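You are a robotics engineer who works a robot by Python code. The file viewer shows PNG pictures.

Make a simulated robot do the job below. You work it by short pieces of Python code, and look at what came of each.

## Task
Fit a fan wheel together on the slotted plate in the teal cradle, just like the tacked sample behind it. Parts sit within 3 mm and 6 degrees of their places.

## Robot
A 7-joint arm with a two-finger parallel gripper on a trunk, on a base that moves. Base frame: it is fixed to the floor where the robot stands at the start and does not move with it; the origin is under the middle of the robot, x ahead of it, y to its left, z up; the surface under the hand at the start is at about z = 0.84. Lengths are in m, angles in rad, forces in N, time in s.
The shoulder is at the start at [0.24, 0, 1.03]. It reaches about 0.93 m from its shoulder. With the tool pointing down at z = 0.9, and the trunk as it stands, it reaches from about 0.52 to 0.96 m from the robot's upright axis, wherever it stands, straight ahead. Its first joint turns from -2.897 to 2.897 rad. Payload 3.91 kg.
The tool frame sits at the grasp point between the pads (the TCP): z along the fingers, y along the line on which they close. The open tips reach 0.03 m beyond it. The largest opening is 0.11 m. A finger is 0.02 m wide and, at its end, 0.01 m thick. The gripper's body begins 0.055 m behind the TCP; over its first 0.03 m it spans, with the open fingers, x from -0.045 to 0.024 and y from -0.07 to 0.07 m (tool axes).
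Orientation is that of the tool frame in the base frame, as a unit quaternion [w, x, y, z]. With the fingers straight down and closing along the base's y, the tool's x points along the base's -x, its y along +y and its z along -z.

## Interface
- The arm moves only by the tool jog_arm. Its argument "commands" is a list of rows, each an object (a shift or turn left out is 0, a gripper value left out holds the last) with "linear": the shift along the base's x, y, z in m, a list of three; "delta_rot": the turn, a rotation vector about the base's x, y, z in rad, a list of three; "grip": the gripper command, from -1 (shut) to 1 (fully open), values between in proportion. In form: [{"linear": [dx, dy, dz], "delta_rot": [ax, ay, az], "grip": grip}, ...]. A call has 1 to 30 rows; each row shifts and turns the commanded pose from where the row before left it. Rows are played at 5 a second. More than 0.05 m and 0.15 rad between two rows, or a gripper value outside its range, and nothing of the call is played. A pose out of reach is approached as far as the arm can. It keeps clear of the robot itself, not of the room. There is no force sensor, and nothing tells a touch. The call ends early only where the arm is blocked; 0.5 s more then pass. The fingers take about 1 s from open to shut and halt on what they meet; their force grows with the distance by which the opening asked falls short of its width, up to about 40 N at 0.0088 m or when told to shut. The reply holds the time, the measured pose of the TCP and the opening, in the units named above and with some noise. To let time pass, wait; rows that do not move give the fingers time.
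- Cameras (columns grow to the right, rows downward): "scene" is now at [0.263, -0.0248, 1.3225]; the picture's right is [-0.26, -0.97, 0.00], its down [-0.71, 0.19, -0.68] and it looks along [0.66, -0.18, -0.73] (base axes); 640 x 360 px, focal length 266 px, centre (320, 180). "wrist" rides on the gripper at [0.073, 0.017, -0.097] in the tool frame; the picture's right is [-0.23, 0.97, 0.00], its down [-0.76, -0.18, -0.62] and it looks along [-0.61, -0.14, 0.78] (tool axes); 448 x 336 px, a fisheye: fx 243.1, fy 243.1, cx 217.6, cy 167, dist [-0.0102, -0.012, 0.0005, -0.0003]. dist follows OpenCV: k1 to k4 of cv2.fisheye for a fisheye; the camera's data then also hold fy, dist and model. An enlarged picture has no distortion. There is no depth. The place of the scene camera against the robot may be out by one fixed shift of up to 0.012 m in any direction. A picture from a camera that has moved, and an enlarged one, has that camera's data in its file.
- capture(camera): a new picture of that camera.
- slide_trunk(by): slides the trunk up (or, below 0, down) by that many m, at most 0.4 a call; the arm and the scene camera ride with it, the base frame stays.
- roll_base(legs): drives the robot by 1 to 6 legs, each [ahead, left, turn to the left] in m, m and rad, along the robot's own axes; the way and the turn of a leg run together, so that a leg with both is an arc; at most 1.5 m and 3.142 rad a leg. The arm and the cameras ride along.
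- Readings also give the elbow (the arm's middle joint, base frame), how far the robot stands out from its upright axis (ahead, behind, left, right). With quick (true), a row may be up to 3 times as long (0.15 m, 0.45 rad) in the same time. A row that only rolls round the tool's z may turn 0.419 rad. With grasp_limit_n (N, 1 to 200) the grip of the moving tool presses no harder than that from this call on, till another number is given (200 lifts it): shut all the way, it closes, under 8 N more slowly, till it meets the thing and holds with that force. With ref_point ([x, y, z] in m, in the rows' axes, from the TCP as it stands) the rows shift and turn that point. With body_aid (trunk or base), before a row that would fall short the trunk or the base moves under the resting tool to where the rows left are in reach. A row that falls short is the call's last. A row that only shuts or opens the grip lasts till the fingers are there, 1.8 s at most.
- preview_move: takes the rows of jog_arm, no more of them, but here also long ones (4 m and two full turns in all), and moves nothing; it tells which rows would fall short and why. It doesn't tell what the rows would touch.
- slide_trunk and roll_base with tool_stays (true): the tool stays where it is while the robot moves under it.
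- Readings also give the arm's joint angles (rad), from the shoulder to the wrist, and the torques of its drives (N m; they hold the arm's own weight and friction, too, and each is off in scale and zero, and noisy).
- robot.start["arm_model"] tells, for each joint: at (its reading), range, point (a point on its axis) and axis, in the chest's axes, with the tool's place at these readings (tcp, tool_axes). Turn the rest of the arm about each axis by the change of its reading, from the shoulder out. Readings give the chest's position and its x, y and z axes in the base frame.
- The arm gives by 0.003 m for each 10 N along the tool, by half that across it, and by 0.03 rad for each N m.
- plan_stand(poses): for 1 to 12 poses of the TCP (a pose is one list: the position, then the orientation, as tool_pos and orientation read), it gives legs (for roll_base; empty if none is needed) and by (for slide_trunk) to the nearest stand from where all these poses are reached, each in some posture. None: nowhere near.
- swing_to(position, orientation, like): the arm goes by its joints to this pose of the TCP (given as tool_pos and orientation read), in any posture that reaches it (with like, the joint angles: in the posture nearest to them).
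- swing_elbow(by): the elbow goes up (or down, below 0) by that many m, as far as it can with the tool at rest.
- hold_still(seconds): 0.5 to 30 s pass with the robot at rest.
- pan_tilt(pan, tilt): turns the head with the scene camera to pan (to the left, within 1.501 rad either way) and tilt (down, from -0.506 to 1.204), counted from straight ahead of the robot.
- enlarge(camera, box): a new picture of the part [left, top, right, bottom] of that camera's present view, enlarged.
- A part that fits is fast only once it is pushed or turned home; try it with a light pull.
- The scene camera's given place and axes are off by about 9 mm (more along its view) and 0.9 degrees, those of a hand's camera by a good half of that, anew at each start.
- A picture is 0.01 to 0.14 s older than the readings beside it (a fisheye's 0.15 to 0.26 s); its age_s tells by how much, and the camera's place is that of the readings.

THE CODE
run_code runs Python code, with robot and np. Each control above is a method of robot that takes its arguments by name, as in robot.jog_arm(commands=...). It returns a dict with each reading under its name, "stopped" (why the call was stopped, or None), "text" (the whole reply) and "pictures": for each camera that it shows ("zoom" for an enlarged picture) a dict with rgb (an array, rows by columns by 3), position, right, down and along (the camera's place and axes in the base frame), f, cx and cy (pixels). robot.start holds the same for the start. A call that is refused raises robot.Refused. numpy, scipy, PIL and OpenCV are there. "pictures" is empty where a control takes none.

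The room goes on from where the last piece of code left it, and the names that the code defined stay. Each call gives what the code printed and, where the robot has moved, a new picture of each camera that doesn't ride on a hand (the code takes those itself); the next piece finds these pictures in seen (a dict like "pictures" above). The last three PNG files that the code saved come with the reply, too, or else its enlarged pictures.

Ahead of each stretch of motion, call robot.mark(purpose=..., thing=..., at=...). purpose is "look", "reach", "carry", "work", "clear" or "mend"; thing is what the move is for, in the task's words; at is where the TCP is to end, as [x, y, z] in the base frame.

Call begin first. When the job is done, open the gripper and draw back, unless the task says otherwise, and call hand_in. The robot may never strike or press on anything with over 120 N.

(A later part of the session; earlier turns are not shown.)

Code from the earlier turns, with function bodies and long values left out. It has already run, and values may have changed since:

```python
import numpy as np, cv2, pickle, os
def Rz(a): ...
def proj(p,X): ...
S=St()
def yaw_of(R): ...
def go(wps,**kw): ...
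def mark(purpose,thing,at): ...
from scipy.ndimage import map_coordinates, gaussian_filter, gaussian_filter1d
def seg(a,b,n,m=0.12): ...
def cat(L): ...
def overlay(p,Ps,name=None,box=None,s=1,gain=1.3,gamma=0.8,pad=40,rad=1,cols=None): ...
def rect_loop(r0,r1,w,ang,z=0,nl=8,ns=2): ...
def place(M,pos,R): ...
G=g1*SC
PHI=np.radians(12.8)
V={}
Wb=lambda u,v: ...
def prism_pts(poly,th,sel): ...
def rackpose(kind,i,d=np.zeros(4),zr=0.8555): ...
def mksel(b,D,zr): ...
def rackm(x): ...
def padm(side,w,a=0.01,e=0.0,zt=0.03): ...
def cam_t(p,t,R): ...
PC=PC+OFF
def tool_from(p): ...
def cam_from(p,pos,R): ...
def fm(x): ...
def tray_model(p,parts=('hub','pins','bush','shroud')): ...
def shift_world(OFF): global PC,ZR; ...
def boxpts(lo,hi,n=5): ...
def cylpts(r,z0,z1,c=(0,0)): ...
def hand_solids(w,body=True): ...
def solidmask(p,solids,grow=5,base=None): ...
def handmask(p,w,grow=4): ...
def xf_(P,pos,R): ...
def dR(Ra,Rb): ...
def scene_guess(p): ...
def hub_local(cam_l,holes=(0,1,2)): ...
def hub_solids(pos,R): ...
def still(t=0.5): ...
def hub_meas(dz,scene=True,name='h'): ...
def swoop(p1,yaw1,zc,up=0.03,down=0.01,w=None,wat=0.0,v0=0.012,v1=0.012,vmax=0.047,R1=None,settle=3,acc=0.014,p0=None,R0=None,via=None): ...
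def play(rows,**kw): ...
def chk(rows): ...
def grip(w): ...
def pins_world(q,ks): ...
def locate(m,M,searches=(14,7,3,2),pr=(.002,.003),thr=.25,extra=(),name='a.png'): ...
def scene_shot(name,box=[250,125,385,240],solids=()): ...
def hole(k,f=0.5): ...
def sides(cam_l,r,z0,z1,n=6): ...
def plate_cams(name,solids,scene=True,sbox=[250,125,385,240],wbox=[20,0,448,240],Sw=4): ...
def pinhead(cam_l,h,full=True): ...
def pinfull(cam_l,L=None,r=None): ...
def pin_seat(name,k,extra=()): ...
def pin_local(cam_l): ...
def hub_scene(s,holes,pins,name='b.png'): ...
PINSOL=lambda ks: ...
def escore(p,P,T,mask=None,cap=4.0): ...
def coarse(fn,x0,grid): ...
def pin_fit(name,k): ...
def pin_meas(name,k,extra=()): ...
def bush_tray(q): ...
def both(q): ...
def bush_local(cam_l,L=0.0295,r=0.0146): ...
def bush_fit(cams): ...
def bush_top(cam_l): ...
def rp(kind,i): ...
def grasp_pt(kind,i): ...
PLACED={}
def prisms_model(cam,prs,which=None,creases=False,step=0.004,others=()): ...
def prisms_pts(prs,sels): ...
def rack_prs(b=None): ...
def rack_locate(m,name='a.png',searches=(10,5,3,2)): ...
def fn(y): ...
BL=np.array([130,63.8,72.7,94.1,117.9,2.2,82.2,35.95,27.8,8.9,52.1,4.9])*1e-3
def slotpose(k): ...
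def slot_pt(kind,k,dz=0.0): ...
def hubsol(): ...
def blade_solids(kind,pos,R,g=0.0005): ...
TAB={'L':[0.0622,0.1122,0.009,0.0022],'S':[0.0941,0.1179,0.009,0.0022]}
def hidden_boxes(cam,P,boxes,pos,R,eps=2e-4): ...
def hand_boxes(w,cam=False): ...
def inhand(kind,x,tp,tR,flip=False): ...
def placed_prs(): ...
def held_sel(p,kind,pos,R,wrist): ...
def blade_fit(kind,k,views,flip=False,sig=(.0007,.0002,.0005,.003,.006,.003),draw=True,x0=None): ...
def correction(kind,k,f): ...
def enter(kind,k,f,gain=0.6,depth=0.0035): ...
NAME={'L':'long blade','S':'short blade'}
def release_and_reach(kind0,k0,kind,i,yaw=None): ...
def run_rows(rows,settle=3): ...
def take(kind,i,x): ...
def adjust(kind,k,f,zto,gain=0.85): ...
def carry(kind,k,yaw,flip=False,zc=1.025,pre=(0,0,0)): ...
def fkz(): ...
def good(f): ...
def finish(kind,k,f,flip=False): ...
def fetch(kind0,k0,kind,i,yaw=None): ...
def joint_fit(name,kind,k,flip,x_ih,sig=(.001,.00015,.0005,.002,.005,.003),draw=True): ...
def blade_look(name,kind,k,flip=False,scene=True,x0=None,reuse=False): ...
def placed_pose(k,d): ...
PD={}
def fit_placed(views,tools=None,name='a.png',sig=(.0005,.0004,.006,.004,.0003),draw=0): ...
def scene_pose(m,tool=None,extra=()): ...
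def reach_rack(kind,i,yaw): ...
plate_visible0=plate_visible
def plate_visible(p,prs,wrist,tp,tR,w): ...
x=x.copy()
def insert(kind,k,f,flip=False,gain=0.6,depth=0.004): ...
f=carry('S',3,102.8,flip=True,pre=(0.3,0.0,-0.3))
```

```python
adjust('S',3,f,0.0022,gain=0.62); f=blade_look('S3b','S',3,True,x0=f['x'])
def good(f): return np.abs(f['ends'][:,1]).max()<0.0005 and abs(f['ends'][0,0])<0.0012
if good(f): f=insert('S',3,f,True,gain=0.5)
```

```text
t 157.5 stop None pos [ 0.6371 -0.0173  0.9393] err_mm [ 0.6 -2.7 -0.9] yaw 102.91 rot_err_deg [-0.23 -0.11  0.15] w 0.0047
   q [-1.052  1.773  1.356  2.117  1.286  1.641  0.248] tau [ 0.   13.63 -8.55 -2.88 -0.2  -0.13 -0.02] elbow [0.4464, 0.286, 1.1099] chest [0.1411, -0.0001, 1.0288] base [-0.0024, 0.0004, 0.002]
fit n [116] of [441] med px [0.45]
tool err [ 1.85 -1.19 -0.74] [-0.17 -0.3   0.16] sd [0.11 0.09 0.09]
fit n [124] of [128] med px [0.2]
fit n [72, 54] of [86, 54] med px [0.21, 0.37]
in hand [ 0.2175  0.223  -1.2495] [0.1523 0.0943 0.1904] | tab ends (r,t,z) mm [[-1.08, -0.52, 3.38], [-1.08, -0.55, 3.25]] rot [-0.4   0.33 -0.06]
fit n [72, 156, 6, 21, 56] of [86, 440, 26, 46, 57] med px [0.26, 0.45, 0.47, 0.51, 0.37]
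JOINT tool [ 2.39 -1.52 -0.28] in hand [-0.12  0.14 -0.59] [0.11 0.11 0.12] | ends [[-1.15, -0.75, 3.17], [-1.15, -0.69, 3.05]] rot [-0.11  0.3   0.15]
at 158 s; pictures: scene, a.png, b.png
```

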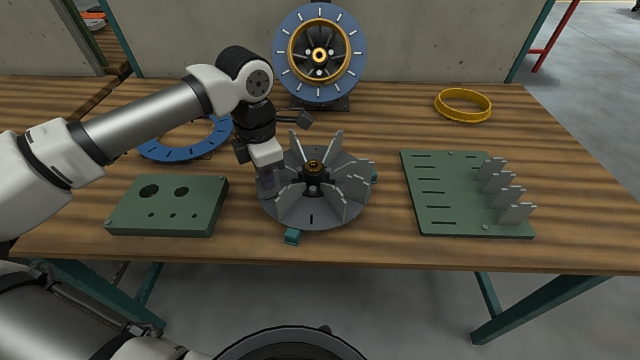

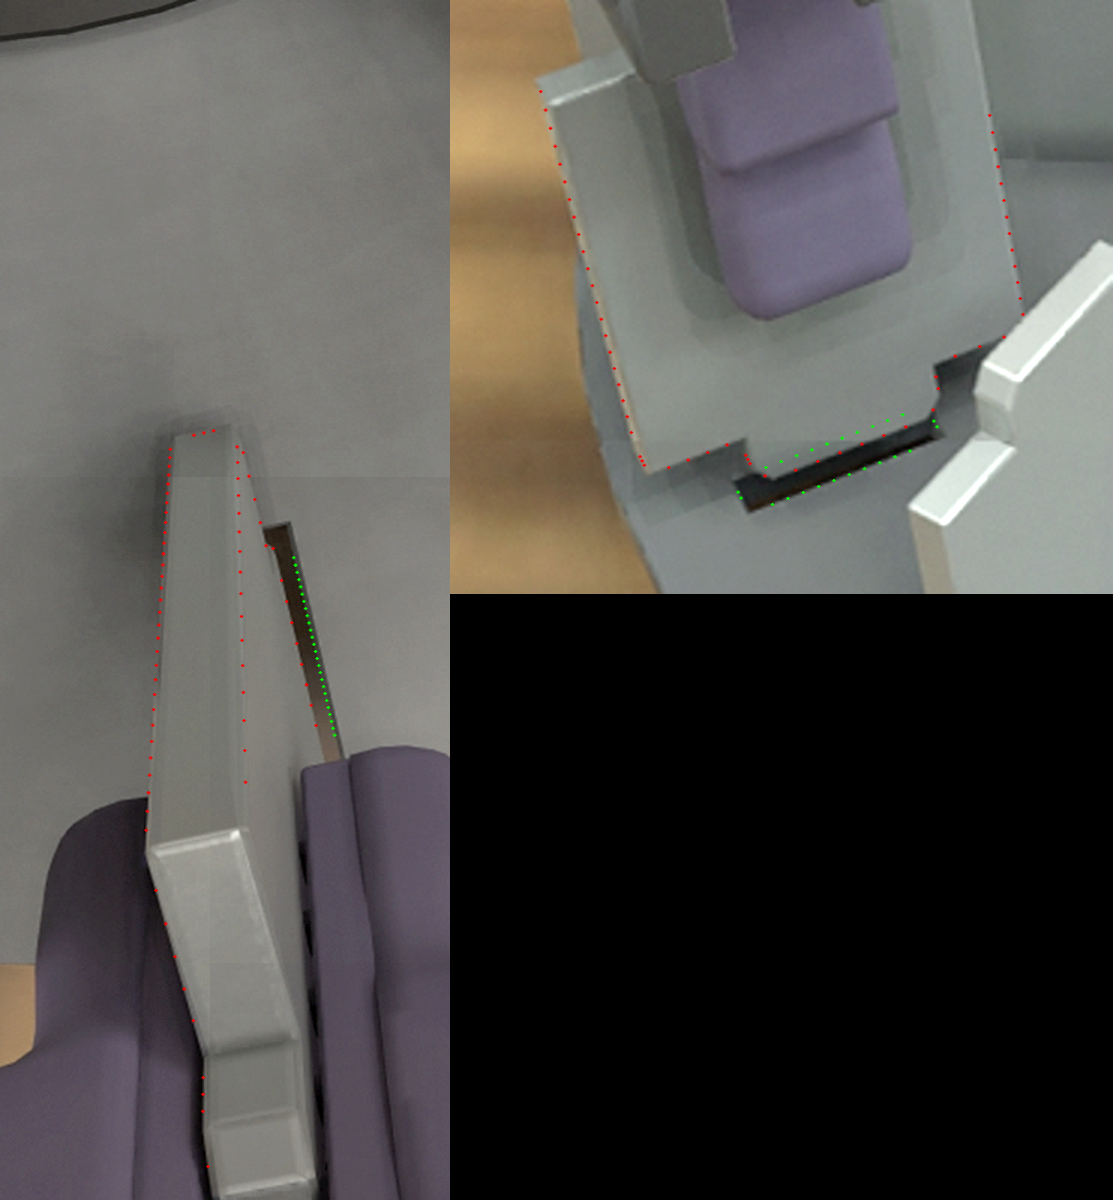

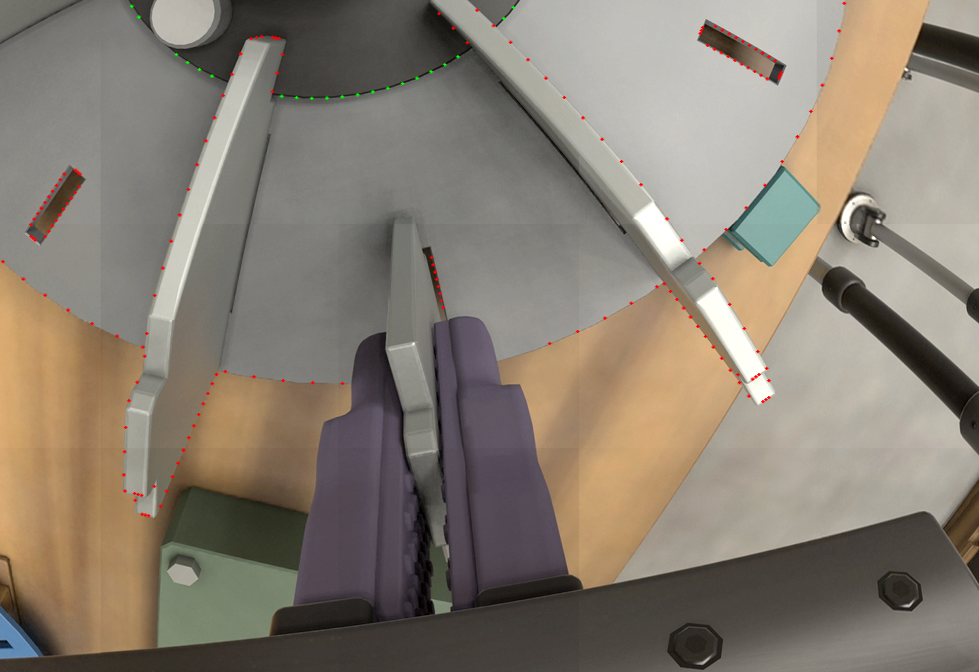

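```python
adjust('S',3,f,0.0012,gain=0.65); f=blade_look('S3c','S',3,True,x0=f['x'])
if good(f): f=insert('S',3,f,True,gain=0.5)
```

```text
t 158.4 stop None pos [ 0.6383 -0.014   0.939 ] err_mm [ 2.4 -0.1  0.7] yaw 102.91 rot_err_deg [-0.23 -0.11  0.25] w 0.0047
   q [-1.056  1.772  1.358  2.121  1.29   1.639  0.25 ] tau [ 0.08 13.31 -8.51 -2.48 -0.14 -0.12 -0.01] elbow [0.4445, 0.2907, 1.1085] chest [0.1411, -0.0001, 1.0288] base [-0.0024, 0.0004, 0.002]
fit n [156] of [442] med px [0.45]
tool err [ 2.31 -0.98 -0.51] [-0.23 -0.05  0.38] sd [0.04 0.05 0.05]
fit n [123] of [126] med px [0.16]
fit n [77, 54] of [86, 54] med px [0.27, 0.39]
in hand [-0.0769  0.16   -0.7564] [ 0.1278 -0.0095  0.1129] | tab ends (r,t,z) mm [[0.18, -0.31, 1.24], [0.18, -0.26, 1.15]] rot [-0.12  0.23  0.13]
fit n [77, 160, 3, 19, 54] of [86, 442, 26, 46, 54] med px [0.28, 0.44, 0.39, 0.45, 0.37]
JOINT tool [ 2.31 -0.97 -0.47] in hand [-0.1   0.14 -0.68] [0.12 0.04 0.14] | ends [[0.15, -0.34, 1.22], [0.15, -0.3, 1.1]] rot [-0.13  0.28  0.11]
t 159.4 stop None pos [ 0.6365 -0.0155  0.9337] err_mm [ 0.7 -1.5  0.5] yaw 102.91 rot_err_deg [-0.23 -0.11  0.3 ] w 0.0047
   q [-1.058  1.765  1.368  2.128  1.3    1.632  0.246] tau [ 0.21 13.13 -8.51 -2.44 -0.13 -0.14 -0.03] elbow [0.4415, 0.2912, 1.1026] chest [0.1411, -0.0001, 1.0288] base [-0.0024, 0.0004, 0.002]
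lag mm -0.23876643126530261
t 160.5 stop None pos [ 0.6362 -0.0154  0.9296] err_mm [ 0.4 -1.4  1.4] yaw 102.91 rot_err_deg [-0.14 -0.18  0.3 ] w 0.0047
   q [-1.056  1.761  1.377  2.131  1.309  1.628  0.246] tau [-0.12 12.89 -7.52 -2.35 -0.21 -0.12 -0.02] elbow [0.4418, 0.2919, 1.1028] chest [0.1409, -0.0001, 1.0288] base [-0.0024, 0.0004, 0.002]
fit n [147] of [427] med px [0.36]
tool err [ 1.9  -0.79  0.46] [-0.1  -0.04  0.44] sd [0.03 0.04 0.05]
fit n [105] of [108] med px [0.24]
fit n [69, 35] of [77, 36] med px [0.25, 0.2]
in hand [-0.3311  0.0768 -0.274 ] [0.1245 0.1153 0.1545] | tab ends (r,t,z) mm [[0.65, 0.11, -8.44], [0.65, 0.15, -8.53]] rot [-0.14  0.22  0.09]
fit n [69, 148, 0, 18, 35] of [77, 428, 5, 41, 36] med px [0.25, 0.41, None, 0.58, 0.2]
JOINT tool [ 1.9  -0.79  0.46] in hand [-0.33  0.08 -0.29] [0.12 0.12 0.15] | ends [[0.66, 0.12, -8.42], [0.66, 0.16, -8.5]] rot [-0.13  0.21  0.12]
at 161 s; pictures: scene, a.png, b.png
```

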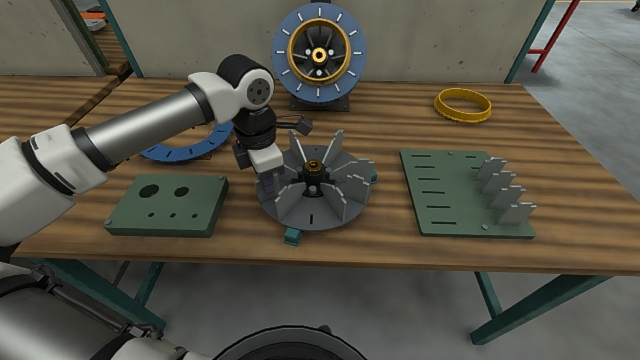

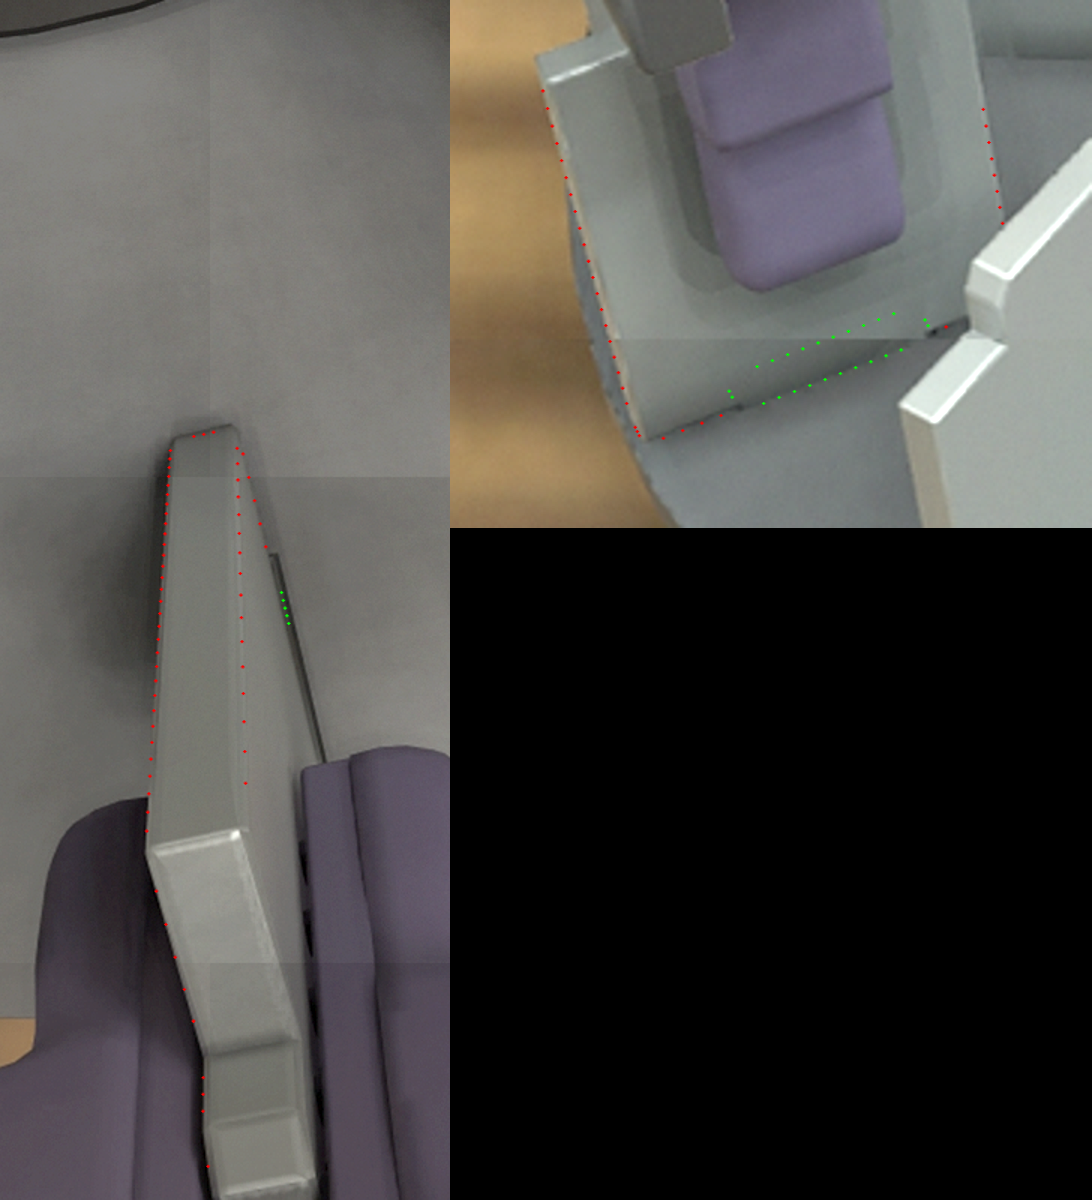

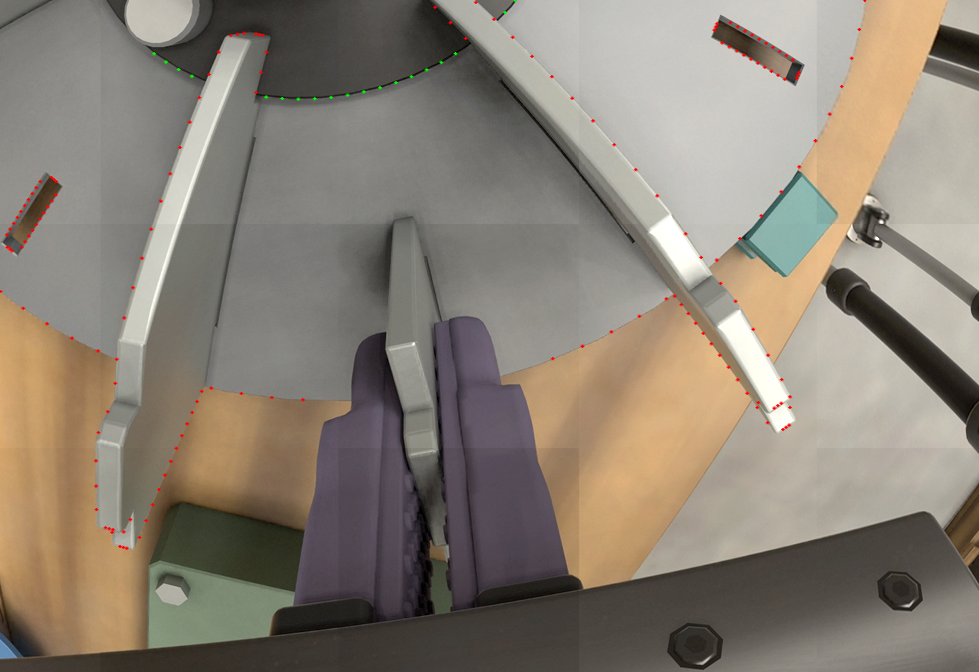

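```python
fetch('S',3,'S',3)
f=carry('S',9,102.8,pre=(0.7,0.5,-0.3))
```

```text
t 161.3 stop None pos [ 0.6375 -0.0144  0.9286] err_mm [ 1.7 -0.4  0.4] yaw 102.66 rot_err_deg [-0.07 -0.09  0.05] w 0.019
   q [-1.056  1.761  1.381  2.133  1.311  1.627  0.25 ] tau [-0.29 12.92 -8.24 -2.16 -0.17 -0.14 -0.03] elbow [0.4441, 0.2906, 1.1043] chest [0.141, -0.0001, 1.0288] base [-0.0024, 0.0004, 0.002]
15 rows: every row is in reach
t 165.0 stop None pos [ 0.5721 -0.516   0.9636] err_mm [ 0.3 -0.9 -1.7] yaw 72.91 rot_err_deg [-0.12 -0.23  0.11] w 0.019
   q [0.365 1.873 1.606 1.232 1.278 1.637 0.269] tau [-0.35 20.09 -8.34 -2.55 -0.19 -0.18 -0.04] elbow [0.5503, -0.1527, 1.1325] chest [0.141, -0.0001, 1.0288] base [-0.0024, 0.0004, 0.002]
fit n [200] of [204] med px [0.36]
tool err mm [ 0.905  -1.0869 -0.5121] deg [-0.1532 -0.0392  0.1278]
t 166.7 stop None pos [ 0.5706 -0.5156  0.9137] err_mm [-0.4 -0.8  0.2] yaw 72.91 rot_err_deg [-0.09 -0.07  0.11] w 0.0048
   q [0.353 1.81  1.648 1.285 1.321 1.564 0.243] tau [-0.3  19.56 -8.66 -3.21 -0.04 -0.1  -0.01] elbow [0.5559, -0.155, 1.1113] chest [0.141, -0.0001, 1.0288] base [-0.0024, 0.0004, 0.002]
14 rows: every row is in reach
t 170.2 stop None pos [ 0.6842 -0.2231  0.9426] err_mm [-0.1 -0.5 -0.6] yaw 103.07 rot_err_deg [ 0.11 -0.23  0.22] w 0.0048
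   q [-0.45   1.883  1.518  1.77   1.258  1.56   0.017] tau [ 0.31 16.07 -9.18 -3.23 -0.22 -0.06  0.  ] elbow [0.5643, 0.1173, 1.14] chest [0.1411, -0.0001, 1.0288] base [-0.0024, 0.0004, 0.002]
fit n [96] of [101] med px [0.38]
tool err [ 0.29 -1.24 -0.27] [-0.22 -0.22  0.11] sd [0.08 0.08 0.08]
fit n [109] of [115] med px [0.28]
fit n [76, 35] of [87, 35] med px [0.27, 0.27]
in hand [-0.9593  0.0475 -0.1937] [ 0.0667 -0.2301  0.1106] | tab ends (r,t,z) mm [[0.69, -0.56, 5.71], [0.69, -0.54, 5.72]] rot [ 0.23 -0.03  0.05]
fit n [77, 107, 21, 36] of [87, 110, 27, 36] med px [0.14, 0.69, 0.09, 0.43]
JOINT tool [ 0.56 -1.22 -0.31] in hand [-0.94  0.03 -0.09] [0.05 0.07 0.23] | ends [[1.08, -0.28, 5.52], [1.08, -0.23, 5.65]] rot [ 0.24 -0.31  0.1 ]
at 170 s; pictures: scene, a.png, b.png
```

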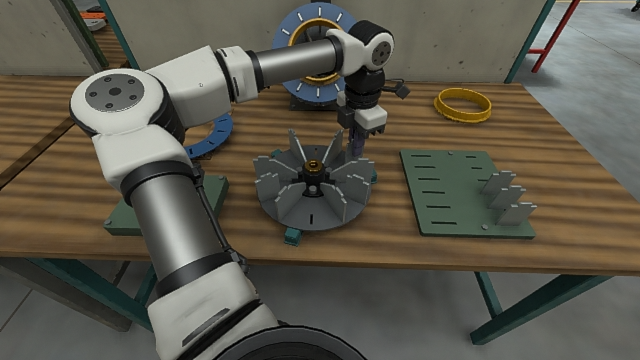

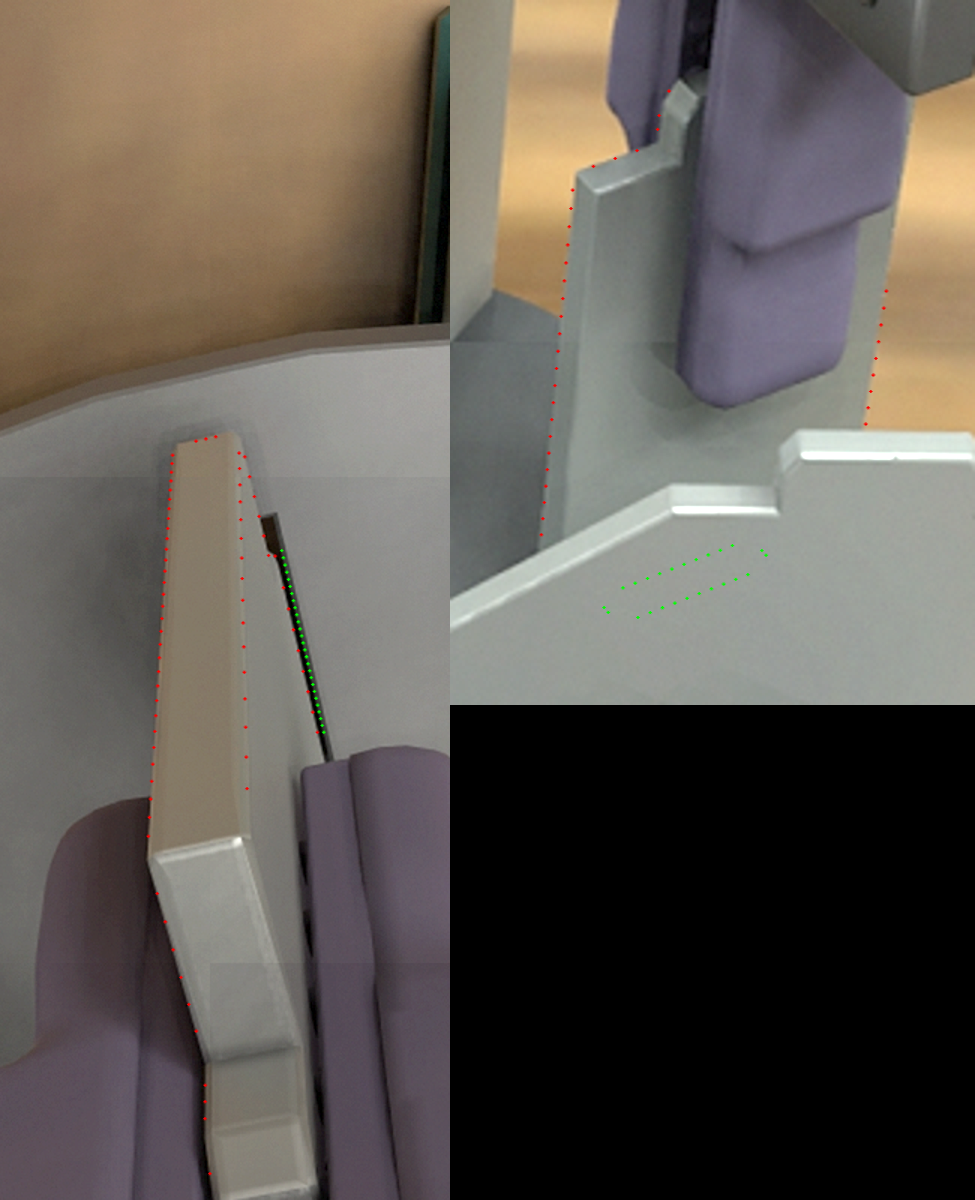

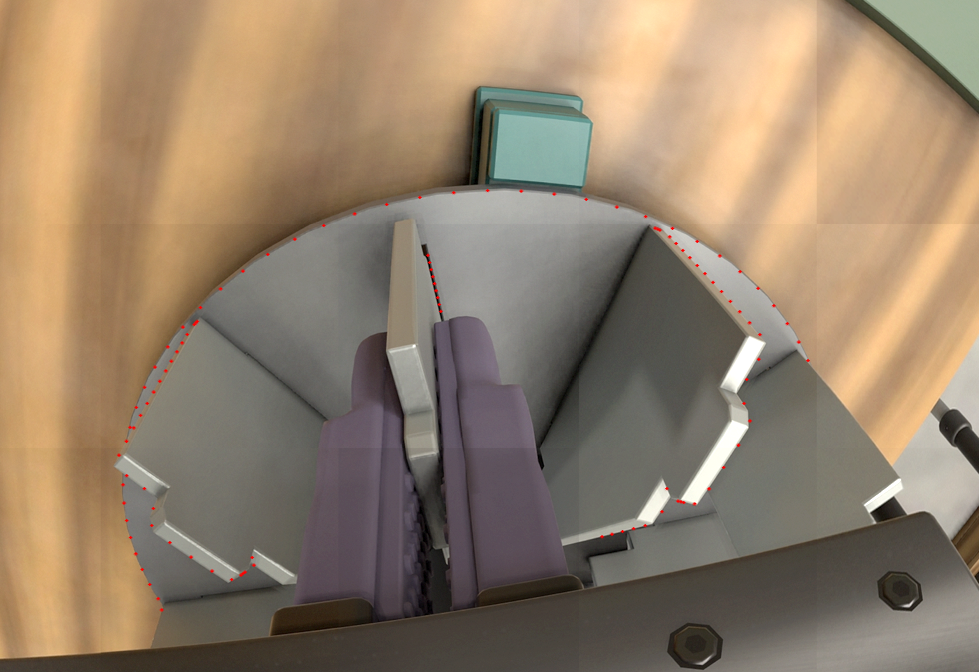

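```python
def gapview(name,kind,k,f,out='a.png'):
    hi=cam_from(V[name+'h'],S.tp,S.tR); r0,r1=(G[0],G[1]) if k%2==0 else (G[2],G[3])
    SLM=place(cat(rect_loop(r0,r1,G[4],k*np.pi/6,nl=12,ns=4)),PC,Rz(PHI))
    a0,a1,d,c=TAB[kind]; side=np.sign((f['R'].T@(hi['position']-f['pos']))[1])
    T=place(seg([a0+c,side*BL[11]/2,-d],[a1-c,side*BL[11]/2,-d],12,0.02)+(0,),f['pos'],f['R'])
    overlay(hi,[T[0],SLM[0]],out,s=6,gain=2.2,box=[250,320,350,520],rad=2)
    # brightness across the gap, in mm on the plate
    sp,sR=slotpose(k); tt=np.arange(1.0,5.0,0.1)*1e-3*side; prof=[]
    for r in np.linspace(r0+.008,r1-.008,7):
        P=sp+np.c_[0*tt+r,tt,0*tt]@sR.T; uv=proj(hi,P); prof.append(map_coordinates(hi['rgb'].mean(2),[uv[:,1]-.5,uv[:,0]-.5],order=1))
    print((np.abs(tt)*1e3).round(1)); print(np.median(prof,0).round())
gapview('S9a','S',9,f)
```

```text
[1.  1.1 1.2 1.3 1.4 1.5 1.6 1.7 1.8 1.9 2.  2.1 2.2 2.3 2.4 2.5 2.6 2.7 2.8 2.9 3.  3.1 3.2 3.3 3.4 3.5 3.6 3.7 3.8 3.9 4.  4.1 4.2 4.3 4.4 4.5 4.6 4.7 4.8
 4.9]
[56. 56. 55. 56. 56. 57. 58. 58. 58. 59. 59. 60. 60. 50. 25.  5.  0.  1.  7. 16. 21. 24. 32. 46. 54. 53. 54. 54. 55. 56. 56. 56. 57. 57. 57. 57. 57. 57. 57.
 57.]
at 170 s; pictures: a.png
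```

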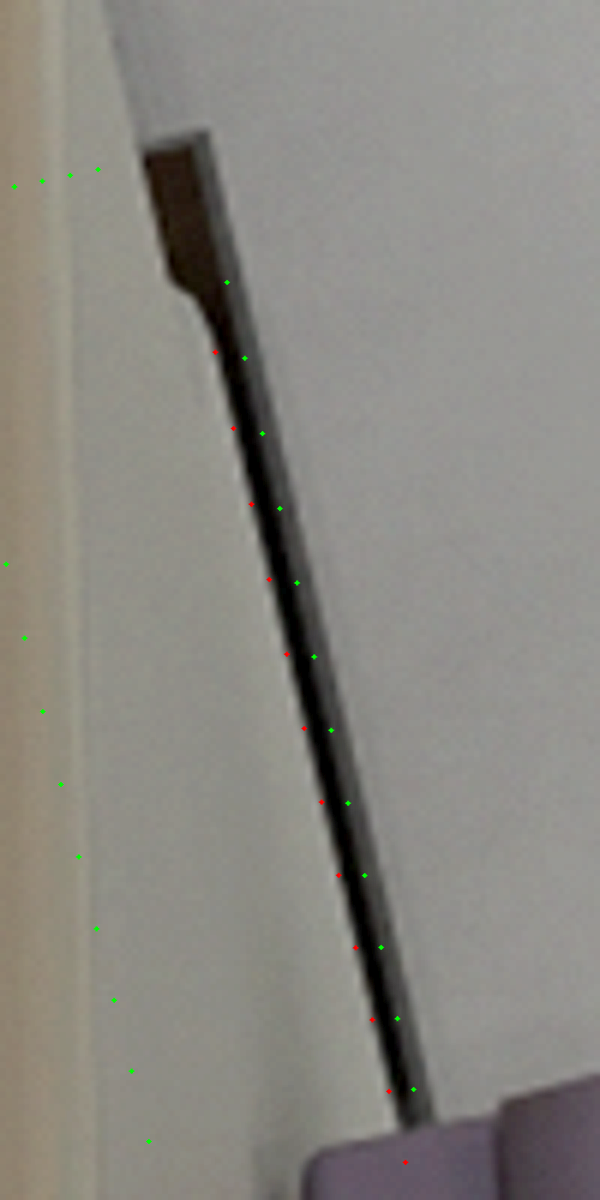

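```python
import glob
import inspect
f['ends'][:,1]+=0.00033; f['ends'][:,0]-=0.0002
f=insert('S',9,f,gain=0.6)
print(f['ends']*1e3)
```

```text
t 171.3 stop None pos [ 0.684  -0.2226  0.934 ] err_mm [-0.1 -0.5  0.4] yaw 103.07 rot_err_deg [ 0.11 -0.23  0.29] w 0.0048
   q [-0.45   1.873  1.532  1.777  1.272  1.548  0.016] tau [ 0.35 16.01 -9.1  -2.91 -0.12 -0.11 -0.06] elbow [0.5661, 0.1187, 1.1406] chest [0.1411, -0.0001, 1.0288] base [-0.0024, 0.0004, 0.002]
lag mm 0.5303714886403244
t 172.4 stop None pos [ 0.6839 -0.2225  0.9284] err_mm [-0.2 -0.4 -0.2] yaw 103.07 rot_err_deg [ 0.11 -0.23  0.29] w 0.0048
   q [-0.45   1.868  1.539  1.782  1.279  1.541  0.014] tau [ 0.28 15.37 -8.97 -2.74 -0.2  -0.19  0.  ] elbow [0.5661, 0.1184, 1.1319] chest [0.141, -0.0001, 1.0288] base [-0.0024, 0.0004, 0.002]
fit n [76] of [80] med px [0.46]
tool err [ 0.96 -1.56  0.25] [-0.12 -0.07  0.11] sd [0.09 0.08 0.1 ]
fit n [110] of [115] med px [0.23]
fit n [70, 26] of [78, 26] med px [0.11, 0.17]
in hand [-1.1193 -0.0123  0.0857] [ 0.0957 -0.0482  0.1765] | tab ends (r,t,z) mm [[0.52, -0.06, -8.64], [0.52, -0.09, -8.6]] rot [ 0.14 -0.09 -0.08]
fit n [70, 78, 0, 26] of [78, 80, 18, 26] med px [0.11, 0.48, None, 0.16]
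JOINT tool [ 1.   -1.55  0.28] in hand [-1.13 -0.01  0.09] [ 0.09 -0.04  0.16] | ends [[0.53, -0.04, -8.61], [0.53, -0.06, -8.57]] rot [ 0.12 -0.1  -0.04]
[[ 0.5256 -0.0409 -8.6149]
 [ 0.5255 -0.0571 -8.5739]]
at 172 s; pictures: scene, a.png, b.png
```

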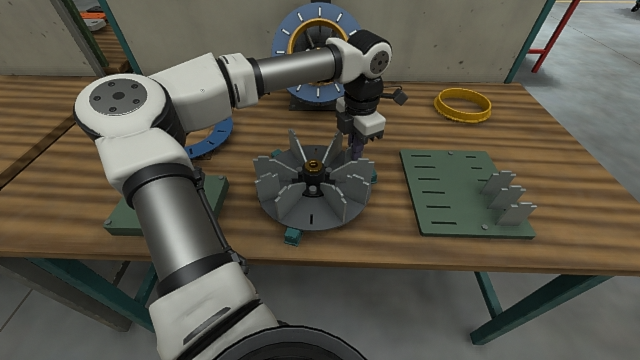

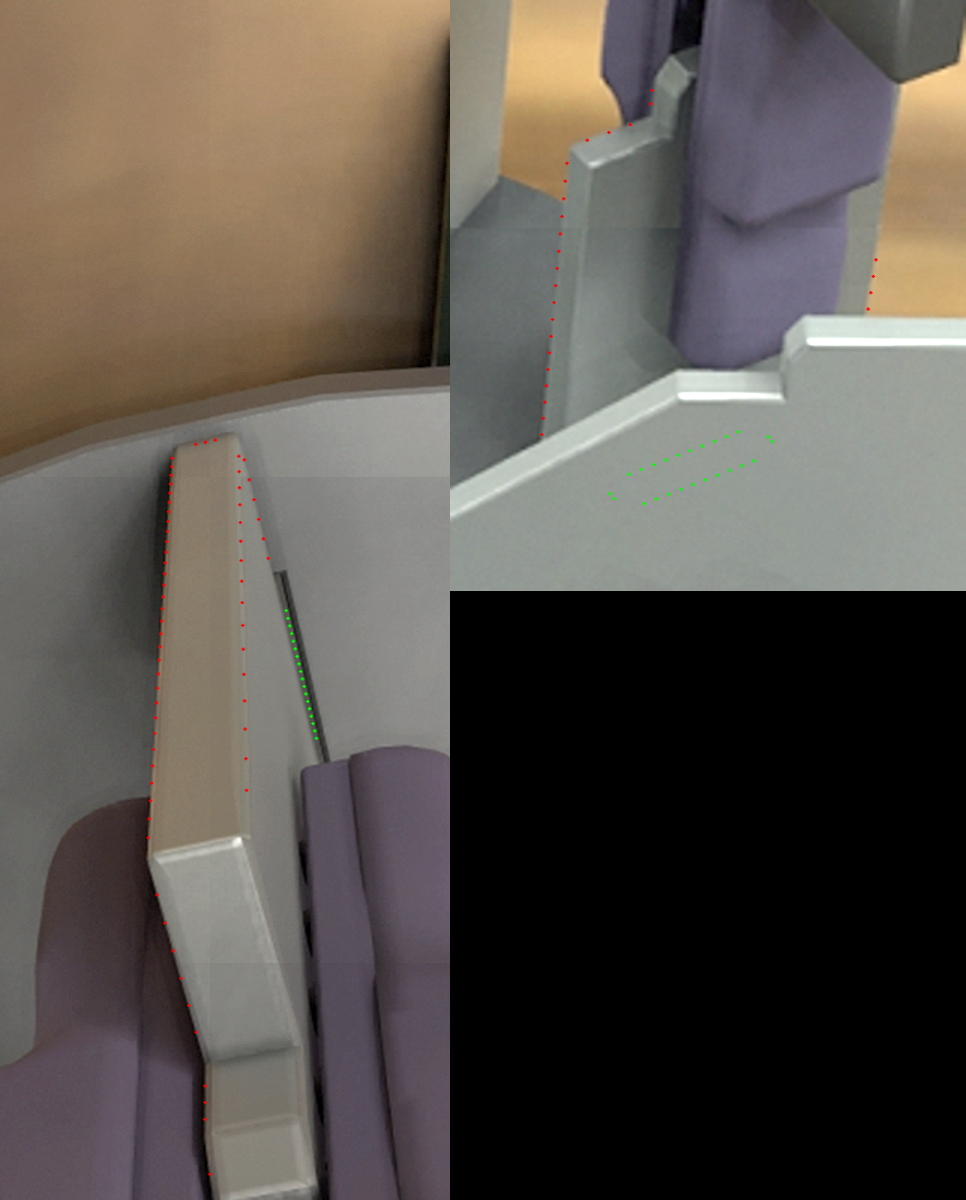

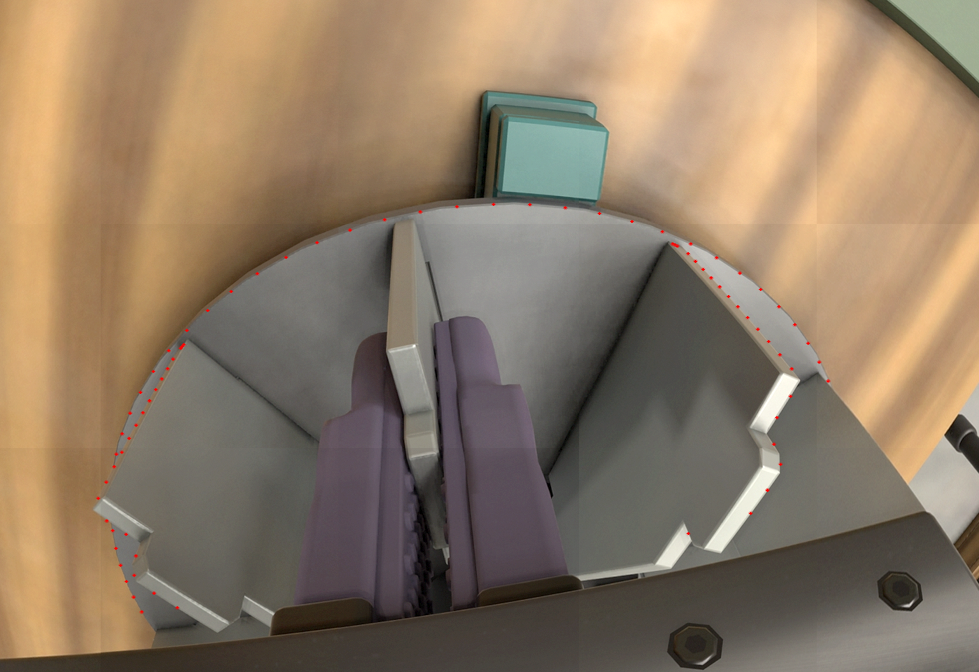

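```python
fetch('S',9,'S',2)
```

```text
t 173.2 stop None pos [ 0.6839 -0.2225  0.9283] err_mm [-0.2 -0.4 -0.3] yaw 103.07 rot_err_deg [ 0.11 -0.23  0.29] w 0.0187
   q [-0.45   1.868  1.539  1.782  1.279  1.541  0.014] tau [-0.05 15.93 -8.73 -2.8  -0.17 -0.08 -0.02] elbow [0.5661, 0.1184, 1.1319] chest [0.141, -0.0001, 1.0288] base [-0.0024, 0.0004, 0.002]
11 rows: every row is in reach
t 176.1 stop None pos [ 0.5327 -0.5043  0.965 ] err_mm [ 1.1 -1.7 -0.3] yaw 73.01 rot_err_deg [-0.18 -0.14  0.21] w 0.0187
   q [0.328 1.894 1.583 1.388 1.255 1.616 0.148] tau [-0.23 18.21 -8.52 -2.56 -0.14 -0.24 -0.06] elbow [0.5527, -0.1397, 1.1434] chest [0.141, -0.0001, 1.0288] base [-0.0024, 0.0004, 0.002]
fit n [152] of [154] med px [0.41]
tool err mm [ 0.5648 -2.326   1.2508] deg [-0.1389 -0.0466  0.0941]
t 177.8 stop None pos [ 0.53   -0.5037  0.9117] err_mm [-1.  -2.1 -0.9] yaw 73.01 rot_err_deg [-0.18 -0.14  0.21] w 0.0045
   q [0.316 1.829 1.635 1.445 1.309 1.539 0.12 ] tau [-0.16 18.36 -8.88 -2.88 -0.08 -0.17  0.03] elbow [0.56, -0.1412, 1.1198] chest [0.141, -0.0001, 1.0288] base [-0.0024, 0.0004, 0.002]
at 178 s; pictures: scene, b.png
```

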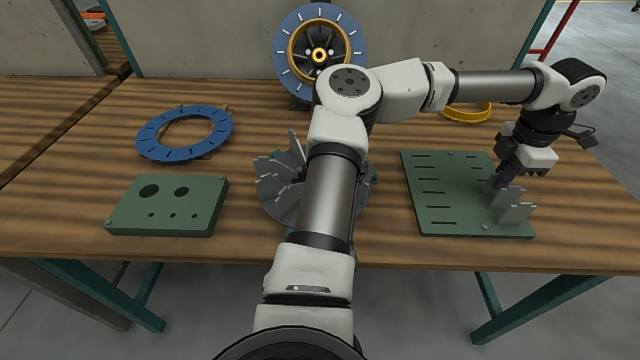

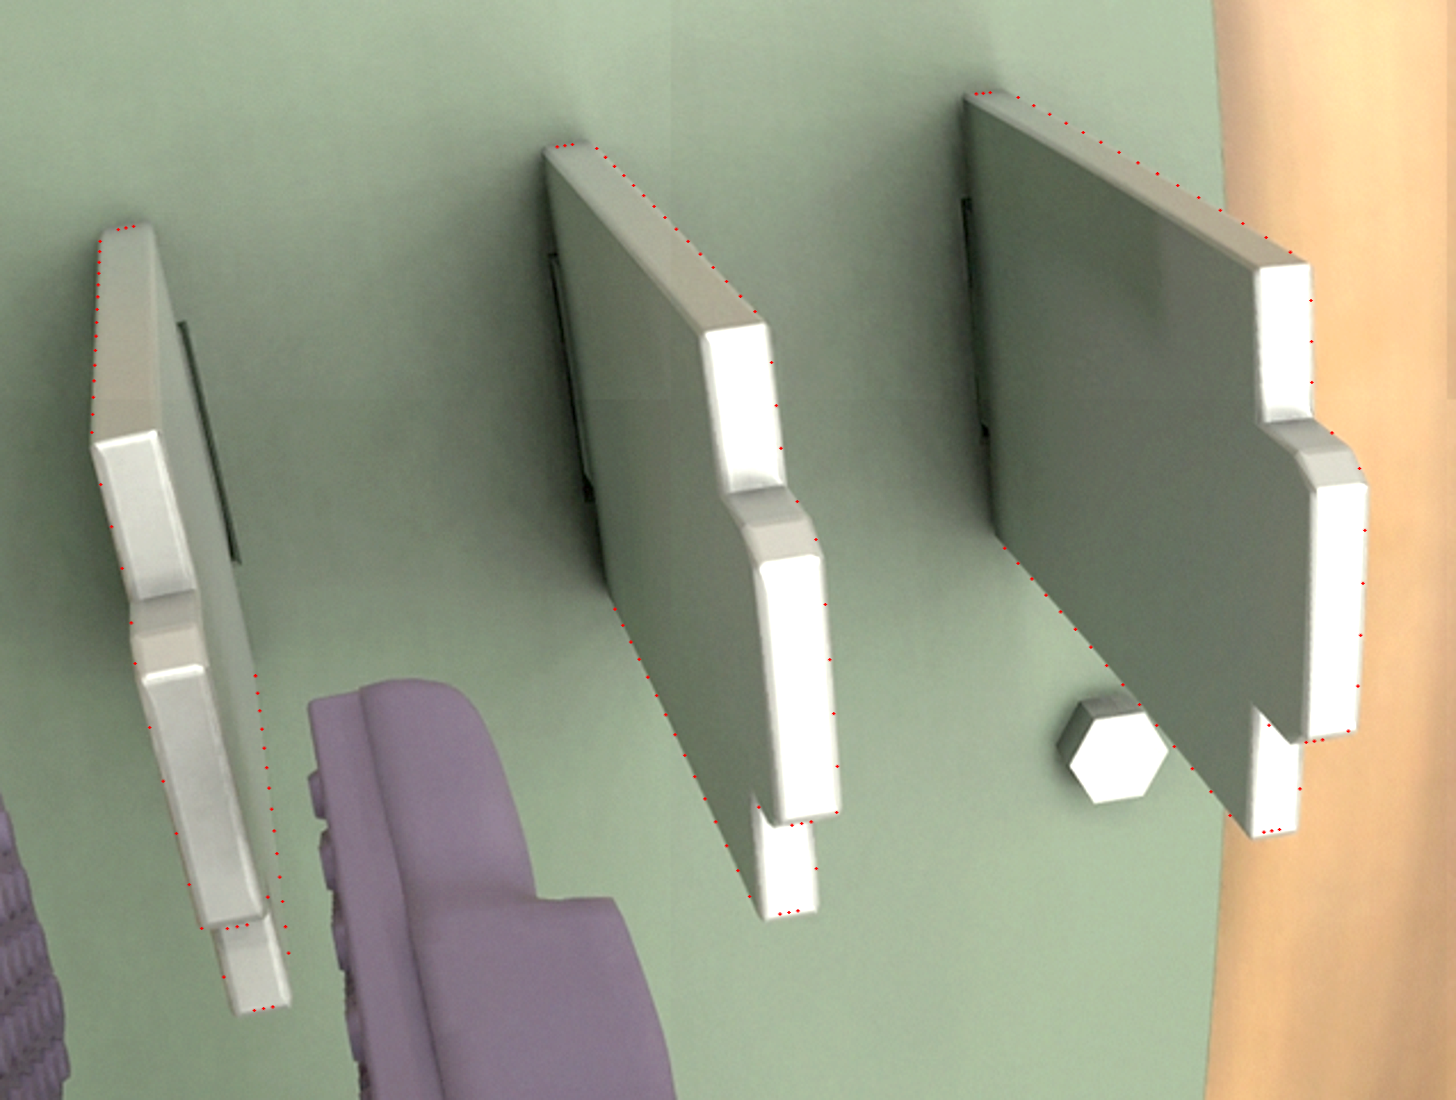

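```python
for k,v in V.items():
    if 'cp' in v and (k[0] in 'LS') and k[-1]!='s' and v.get('model')=='fisheye':
        try:
            tp,tR=tool_from(v); print(k,v['cp'].round(4),round(np.degrees(yaw_of(v['cR'])),1),((tp-v['cp'])*1e3).round(2),dR(tR,v['cR']).round(2))
        except Exception as e: print(k,e)
```

```text
L8aw [ 0.6314 -0.2142  0.9434] 72.7 [-0.16  0.89 -1.18] [-0.09  0.15 -0.15]
L8bw [ 0.6323 -0.2148  0.9403] 73.2 [-0.08 -0.03 -1.26] [-0.13  0.19  0.12]
L8bh [ 0.6323 -0.2148  0.9403] 73.2 [-0.08 -0.03 -1.26] [-0.13  0.19  0.12]
L8cw [ 0.6323 -0.2142  0.9344] 73.1 [ 0.19 -0.02  0.72] [-0.15  0.19  0.24]
L8ch [ 0.6323 -0.2142  0.9344] 73.1 [ 0.19 -0.02  0.72] [-0.15  0.19  0.24]
L8dw [ 0.6323 -0.2142  0.9282] 73.1 [ 0.11  0.08 -0.01] [-0.1   0.16  0.23]
L8dh [ 0.6323 -0.2142  0.9282] 73.1 [ 0.11  0.08 -0.01] [-0.1   0.16  0.23]
L10aw [ 0.7292 -0.1921  0.9429] 132.9 [ 1.63  0.73 -1.75] [-0.21  0.19  0.1 ]
L10ah [ 0.7292 -0.1921  0.9429] 132.9 [ 1.63  0.73 -1.75] [-0.21  0.19  0.1 ]
L10bw [ 0.7279 -0.1921  0.9409] 132.8 [ 1.09  1.22 -1.33] [-0.21  0.16  0.15]
L10bh [ 0.7279 -0.1921  0.9409] 132.8 [ 1.09  1.22 -1.33] [-0.21  0.16  0.15]
L10dw [ 0.728  -0.1923  0.9295] 132.8 [ 1.44  0.67 -0.64] [-0.15  0.16  0.17]
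L10dh [ 0.728  -0.1923  0.9295] 132.8 [ 1.44  0.67 -0.64] [-0.15  0.16  0.17]
L0aw [ 0.7578 -0.0973  0.9432] -167.2 [ 1.08  0.53 -0.97] [ 0.25 -0.06  0.13]
L0ah [ 0.7578 -0.0973  0.9432] -167.2 [ 1.08  0.53 -0.97] [ 0.25 -0.06  0.13]
L0xw [ 0.7576 -0.0974  0.9339] -167.0 [ 1.21  0.44 -0.62] [ 0.27 -0.09  0.03]
L0xh [ 0.7576 -0.0974  0.9339] -167.0 [ 1.21  0.44 -0.62] [ 0.27 -0.09  0.03]
L0dw [ 0.7576 -0.0974  0.9284] -167.0 [1.56 0.56 0.09] [0.26 0.04 0.03]
L0dh [ 0.7576 -0.0974  0.9284] -167.0 [1.56 0.56 0.09] [0.26 0.04 0.03]
L4aw [ 0.5933 -0.0459  0.9432] 132.9 [-0.1  -0.02 -0.89] [-0.03  0.14  0.14]
L4ah [ 0.5933 -0.0459  0.9432] 132.9 [-0.1  -0.02 -0.89] [-0.03  0.14  0.14]
L4bw [ 0.5945 -0.0462  0.9395] 132.8 [0.46 0.07 0.26] [-0.11  0.26  0.18]
L4bh [ 0.5945 -0.0462  0.9395] 132.8 [0.46 0.07 0.26] [-0.11  0.26  0.18]
L4dw [ 0.5944 -0.0462  0.9271] 132.8 [ 0.4  -0.59  1.18] [0.11 0.21 0.18]
L4dh [ 0.5944 -0.0462  0.9271] 132.8 [ 0.4  -0.59  1.18] [0.11 0.21 0.18]
L6aw [ 0.564  -0.1412  0.9432] 12.9 [-1.28 -0.43 -0.96] [ 0.14 -0.05  0.09]
L6ah [ 0.564  -0.1412  0.9432] 12.9 [-1.28 -0.43 -0.96] [ 0.14 -0.05  0.09]
L6dw [ 0.5647 -0.1408  0.928 ] 12.9 [-0.72 -0.45  0.41] [ 0.12 -0.02  0.03]
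L6dh [ 0.5647 -0.1408  0.928 ] 12.9 [-0.72 -0.45  0.41] [ 0.12 -0.02  0.03]
L2aw [ 0.6904 -0.0238  0.9432] -107.1 [ 1.36 -0.54 -0.89] [ 0.05  0.1  -0.04]
L2ah [ 0.6904 -0.0238  0.9432] -107.1 [ 1.36 -0.54 -0.89] [ 0.05  0.1  -0.04]
L2bw [ 0.6902 -0.0226  0.94  ] -107.0 [ 1.9  -0.74 -0.5 ] [ 0.04  0.06 -0.17]
L2bh [ 0.6902 -0.0226  0.94  ] -107.0 [ 1.9  -0.74 -0.5 ] [ 0.04  0.06 -0.17]
L2cw [ 0.6898 -0.0222  0.9391] -106.9 [ 0.83 -0.64 -1.31] [0.02 0.02 0.04]
L2ch [ 0.6898 -0.0222  0.9391] -106.9 [ 0.83 -0.64 -1.31] [0.02 0.02 0.04]
L2dw [ 0.6901 -0.0221  0.9283] -107.0 [0.93 0.17 0.15] [ 0.01 -0.08  0.13]
L2dh [ 0.6901 -0.0221  0.9283] -107.0 [0.93 0.17 0.15] [ 0.01 -0.08  0.13]
S7aw [ 0.584  -0.191   0.9432] -137.1 [-0.16  0.46 -1.2 ] [ 0.26 -0.17  0.07]
S7ah [ 0.584  -0.191   0.9432] -137.1 [-0.16  0.46 -1.2 ] [ 0.26 -0.17  0.07]
S7dw [ 0.5833 -0.1918  0.9284] -137.1 [0.15 0.13 0.03] [0.42 0.   0.03]
S7dh [ 0.5833 -0.1918  0.9284] -137.1 [0.15 0.13 0.03] [0.42 0.   0.03]
S3aw [ 0.6377 -0.0153  0.9432] 102.9 [ 2.12 -1.03 -1.29] [-0.19 -0.04  0.21]
S3ah [ 0.6377 -0.0153  0.9432] 102.9 [ 2.12 -1.03 -1.29] [-0.19 -0.04  0.21]
S3bw [ 0.6365 -0.0146  0.9402] 102.8 [ 1.85 -1.19 -0.74] [-0.17 -0.3   0.16]
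S3bh [ 0.6365 -0.0146  0.9402] 102.8 [ 1.85 -1.19 -0.74] [-0.17 -0.3   0.16]
S3cw [ 0.6359 -0.0139  0.9383] 102.7 [ 2.31 -0.98 -0.51] [-0.23 -0.05  0.38]
S3ch [ 0.6359 -0.0139  0.9383] 102.7 [ 2.31 -0.98 -0.51] [-0.23 -0.05  0.38]
S3dw [ 0.6358 -0.014   0.9282] 102.6 [ 1.9  -0.79  0.46] [-0.1  -0.04  0.44]
S3dh [ 0.6358 -0.014   0.9282] 102.6 [ 1.9  -0.79  0.46] [-0.1  -0.04  0.44]
S9aw [ 0.6843 -0.2226  0.9432] 102.8 [ 0.29 -1.24 -0.27] [-0.22 -0.22  0.11]
S9ah [ 0.6843 -0.2226  0.9432] 102.8 [ 0.29 -1.24 -0.27] [-0.22 -0.22  0.11]
S9dw [ 0.6841 -0.2221  0.9286] 102.8 [ 0.96 -1.56  0.25] [-0.12 -0.07  0.11]
S9dh [ 0.6841 -0.2221  0.9286] 102.8 [ 0.96 -1.56  0.25] [-0.12 -0.07  0.11]
at 178 s; pictures: none, as the robot has not moved
```

```python
f=carry('S',5,-17.2,pre=(-0.15,-0.6,0))
print(good(f))
```

```text
18 rows: every row is in reach
t 182.1 stop None pos [ 0.5606 -0.0872  0.9427] err_mm [ 0.2 -0.4 -0.2] yaw -17.36 rot_err_deg [-0.13 -0.1  -0.21] w 0.0045
   q [-0.93   1.751  1.274  2.321  1.239  1.658  2.011] tau [-0.16 12.24 -7.45 -3.19 -0.25 -0.04 -0.05] elbow [0.4765, 0.2631, 1.1028] chest [0.1401, -0.0011, 1.0313] base [-0.0024, 0.0004, 0.002]
fit n [88] of [95] med px [0.38]
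tool err [ 0.59 -0.05 -0.42] [0.15 0.08 0.1 ] sd [0.08 0.08 0.07]
fit n [51] of [52] med px [0.08]
fit n [80, 17] of [87, 17] med px [0.24, 0.16]
in hand [-0.3819  0.1578 -1.7469] [ 0.1056 -0.0725  0.275 ] | tab ends (r,t,z) mm [[-0.87, -0.88, 6.82], [-0.87, -0.93, 6.84]] rot [-0.01 -0.05 -0.12]
fit n [80, 85, 5, 15] of [87, 95, 6, 15] med px [0.21, 0.27, 0.57, 0.15]
JOINT tool [ 0.55 -0.02 -0.4 ] in hand [-0.46  0.13 -1.6 ] [ 0.09 -0.03  0.29] | ends [[-1.0, -0.9, 6.71], [-1.0, -0.97, 6.69]] rot [-0.04  0.04 -0.16]
False
at 182 s; pictures: scene, a.png, b.png
```

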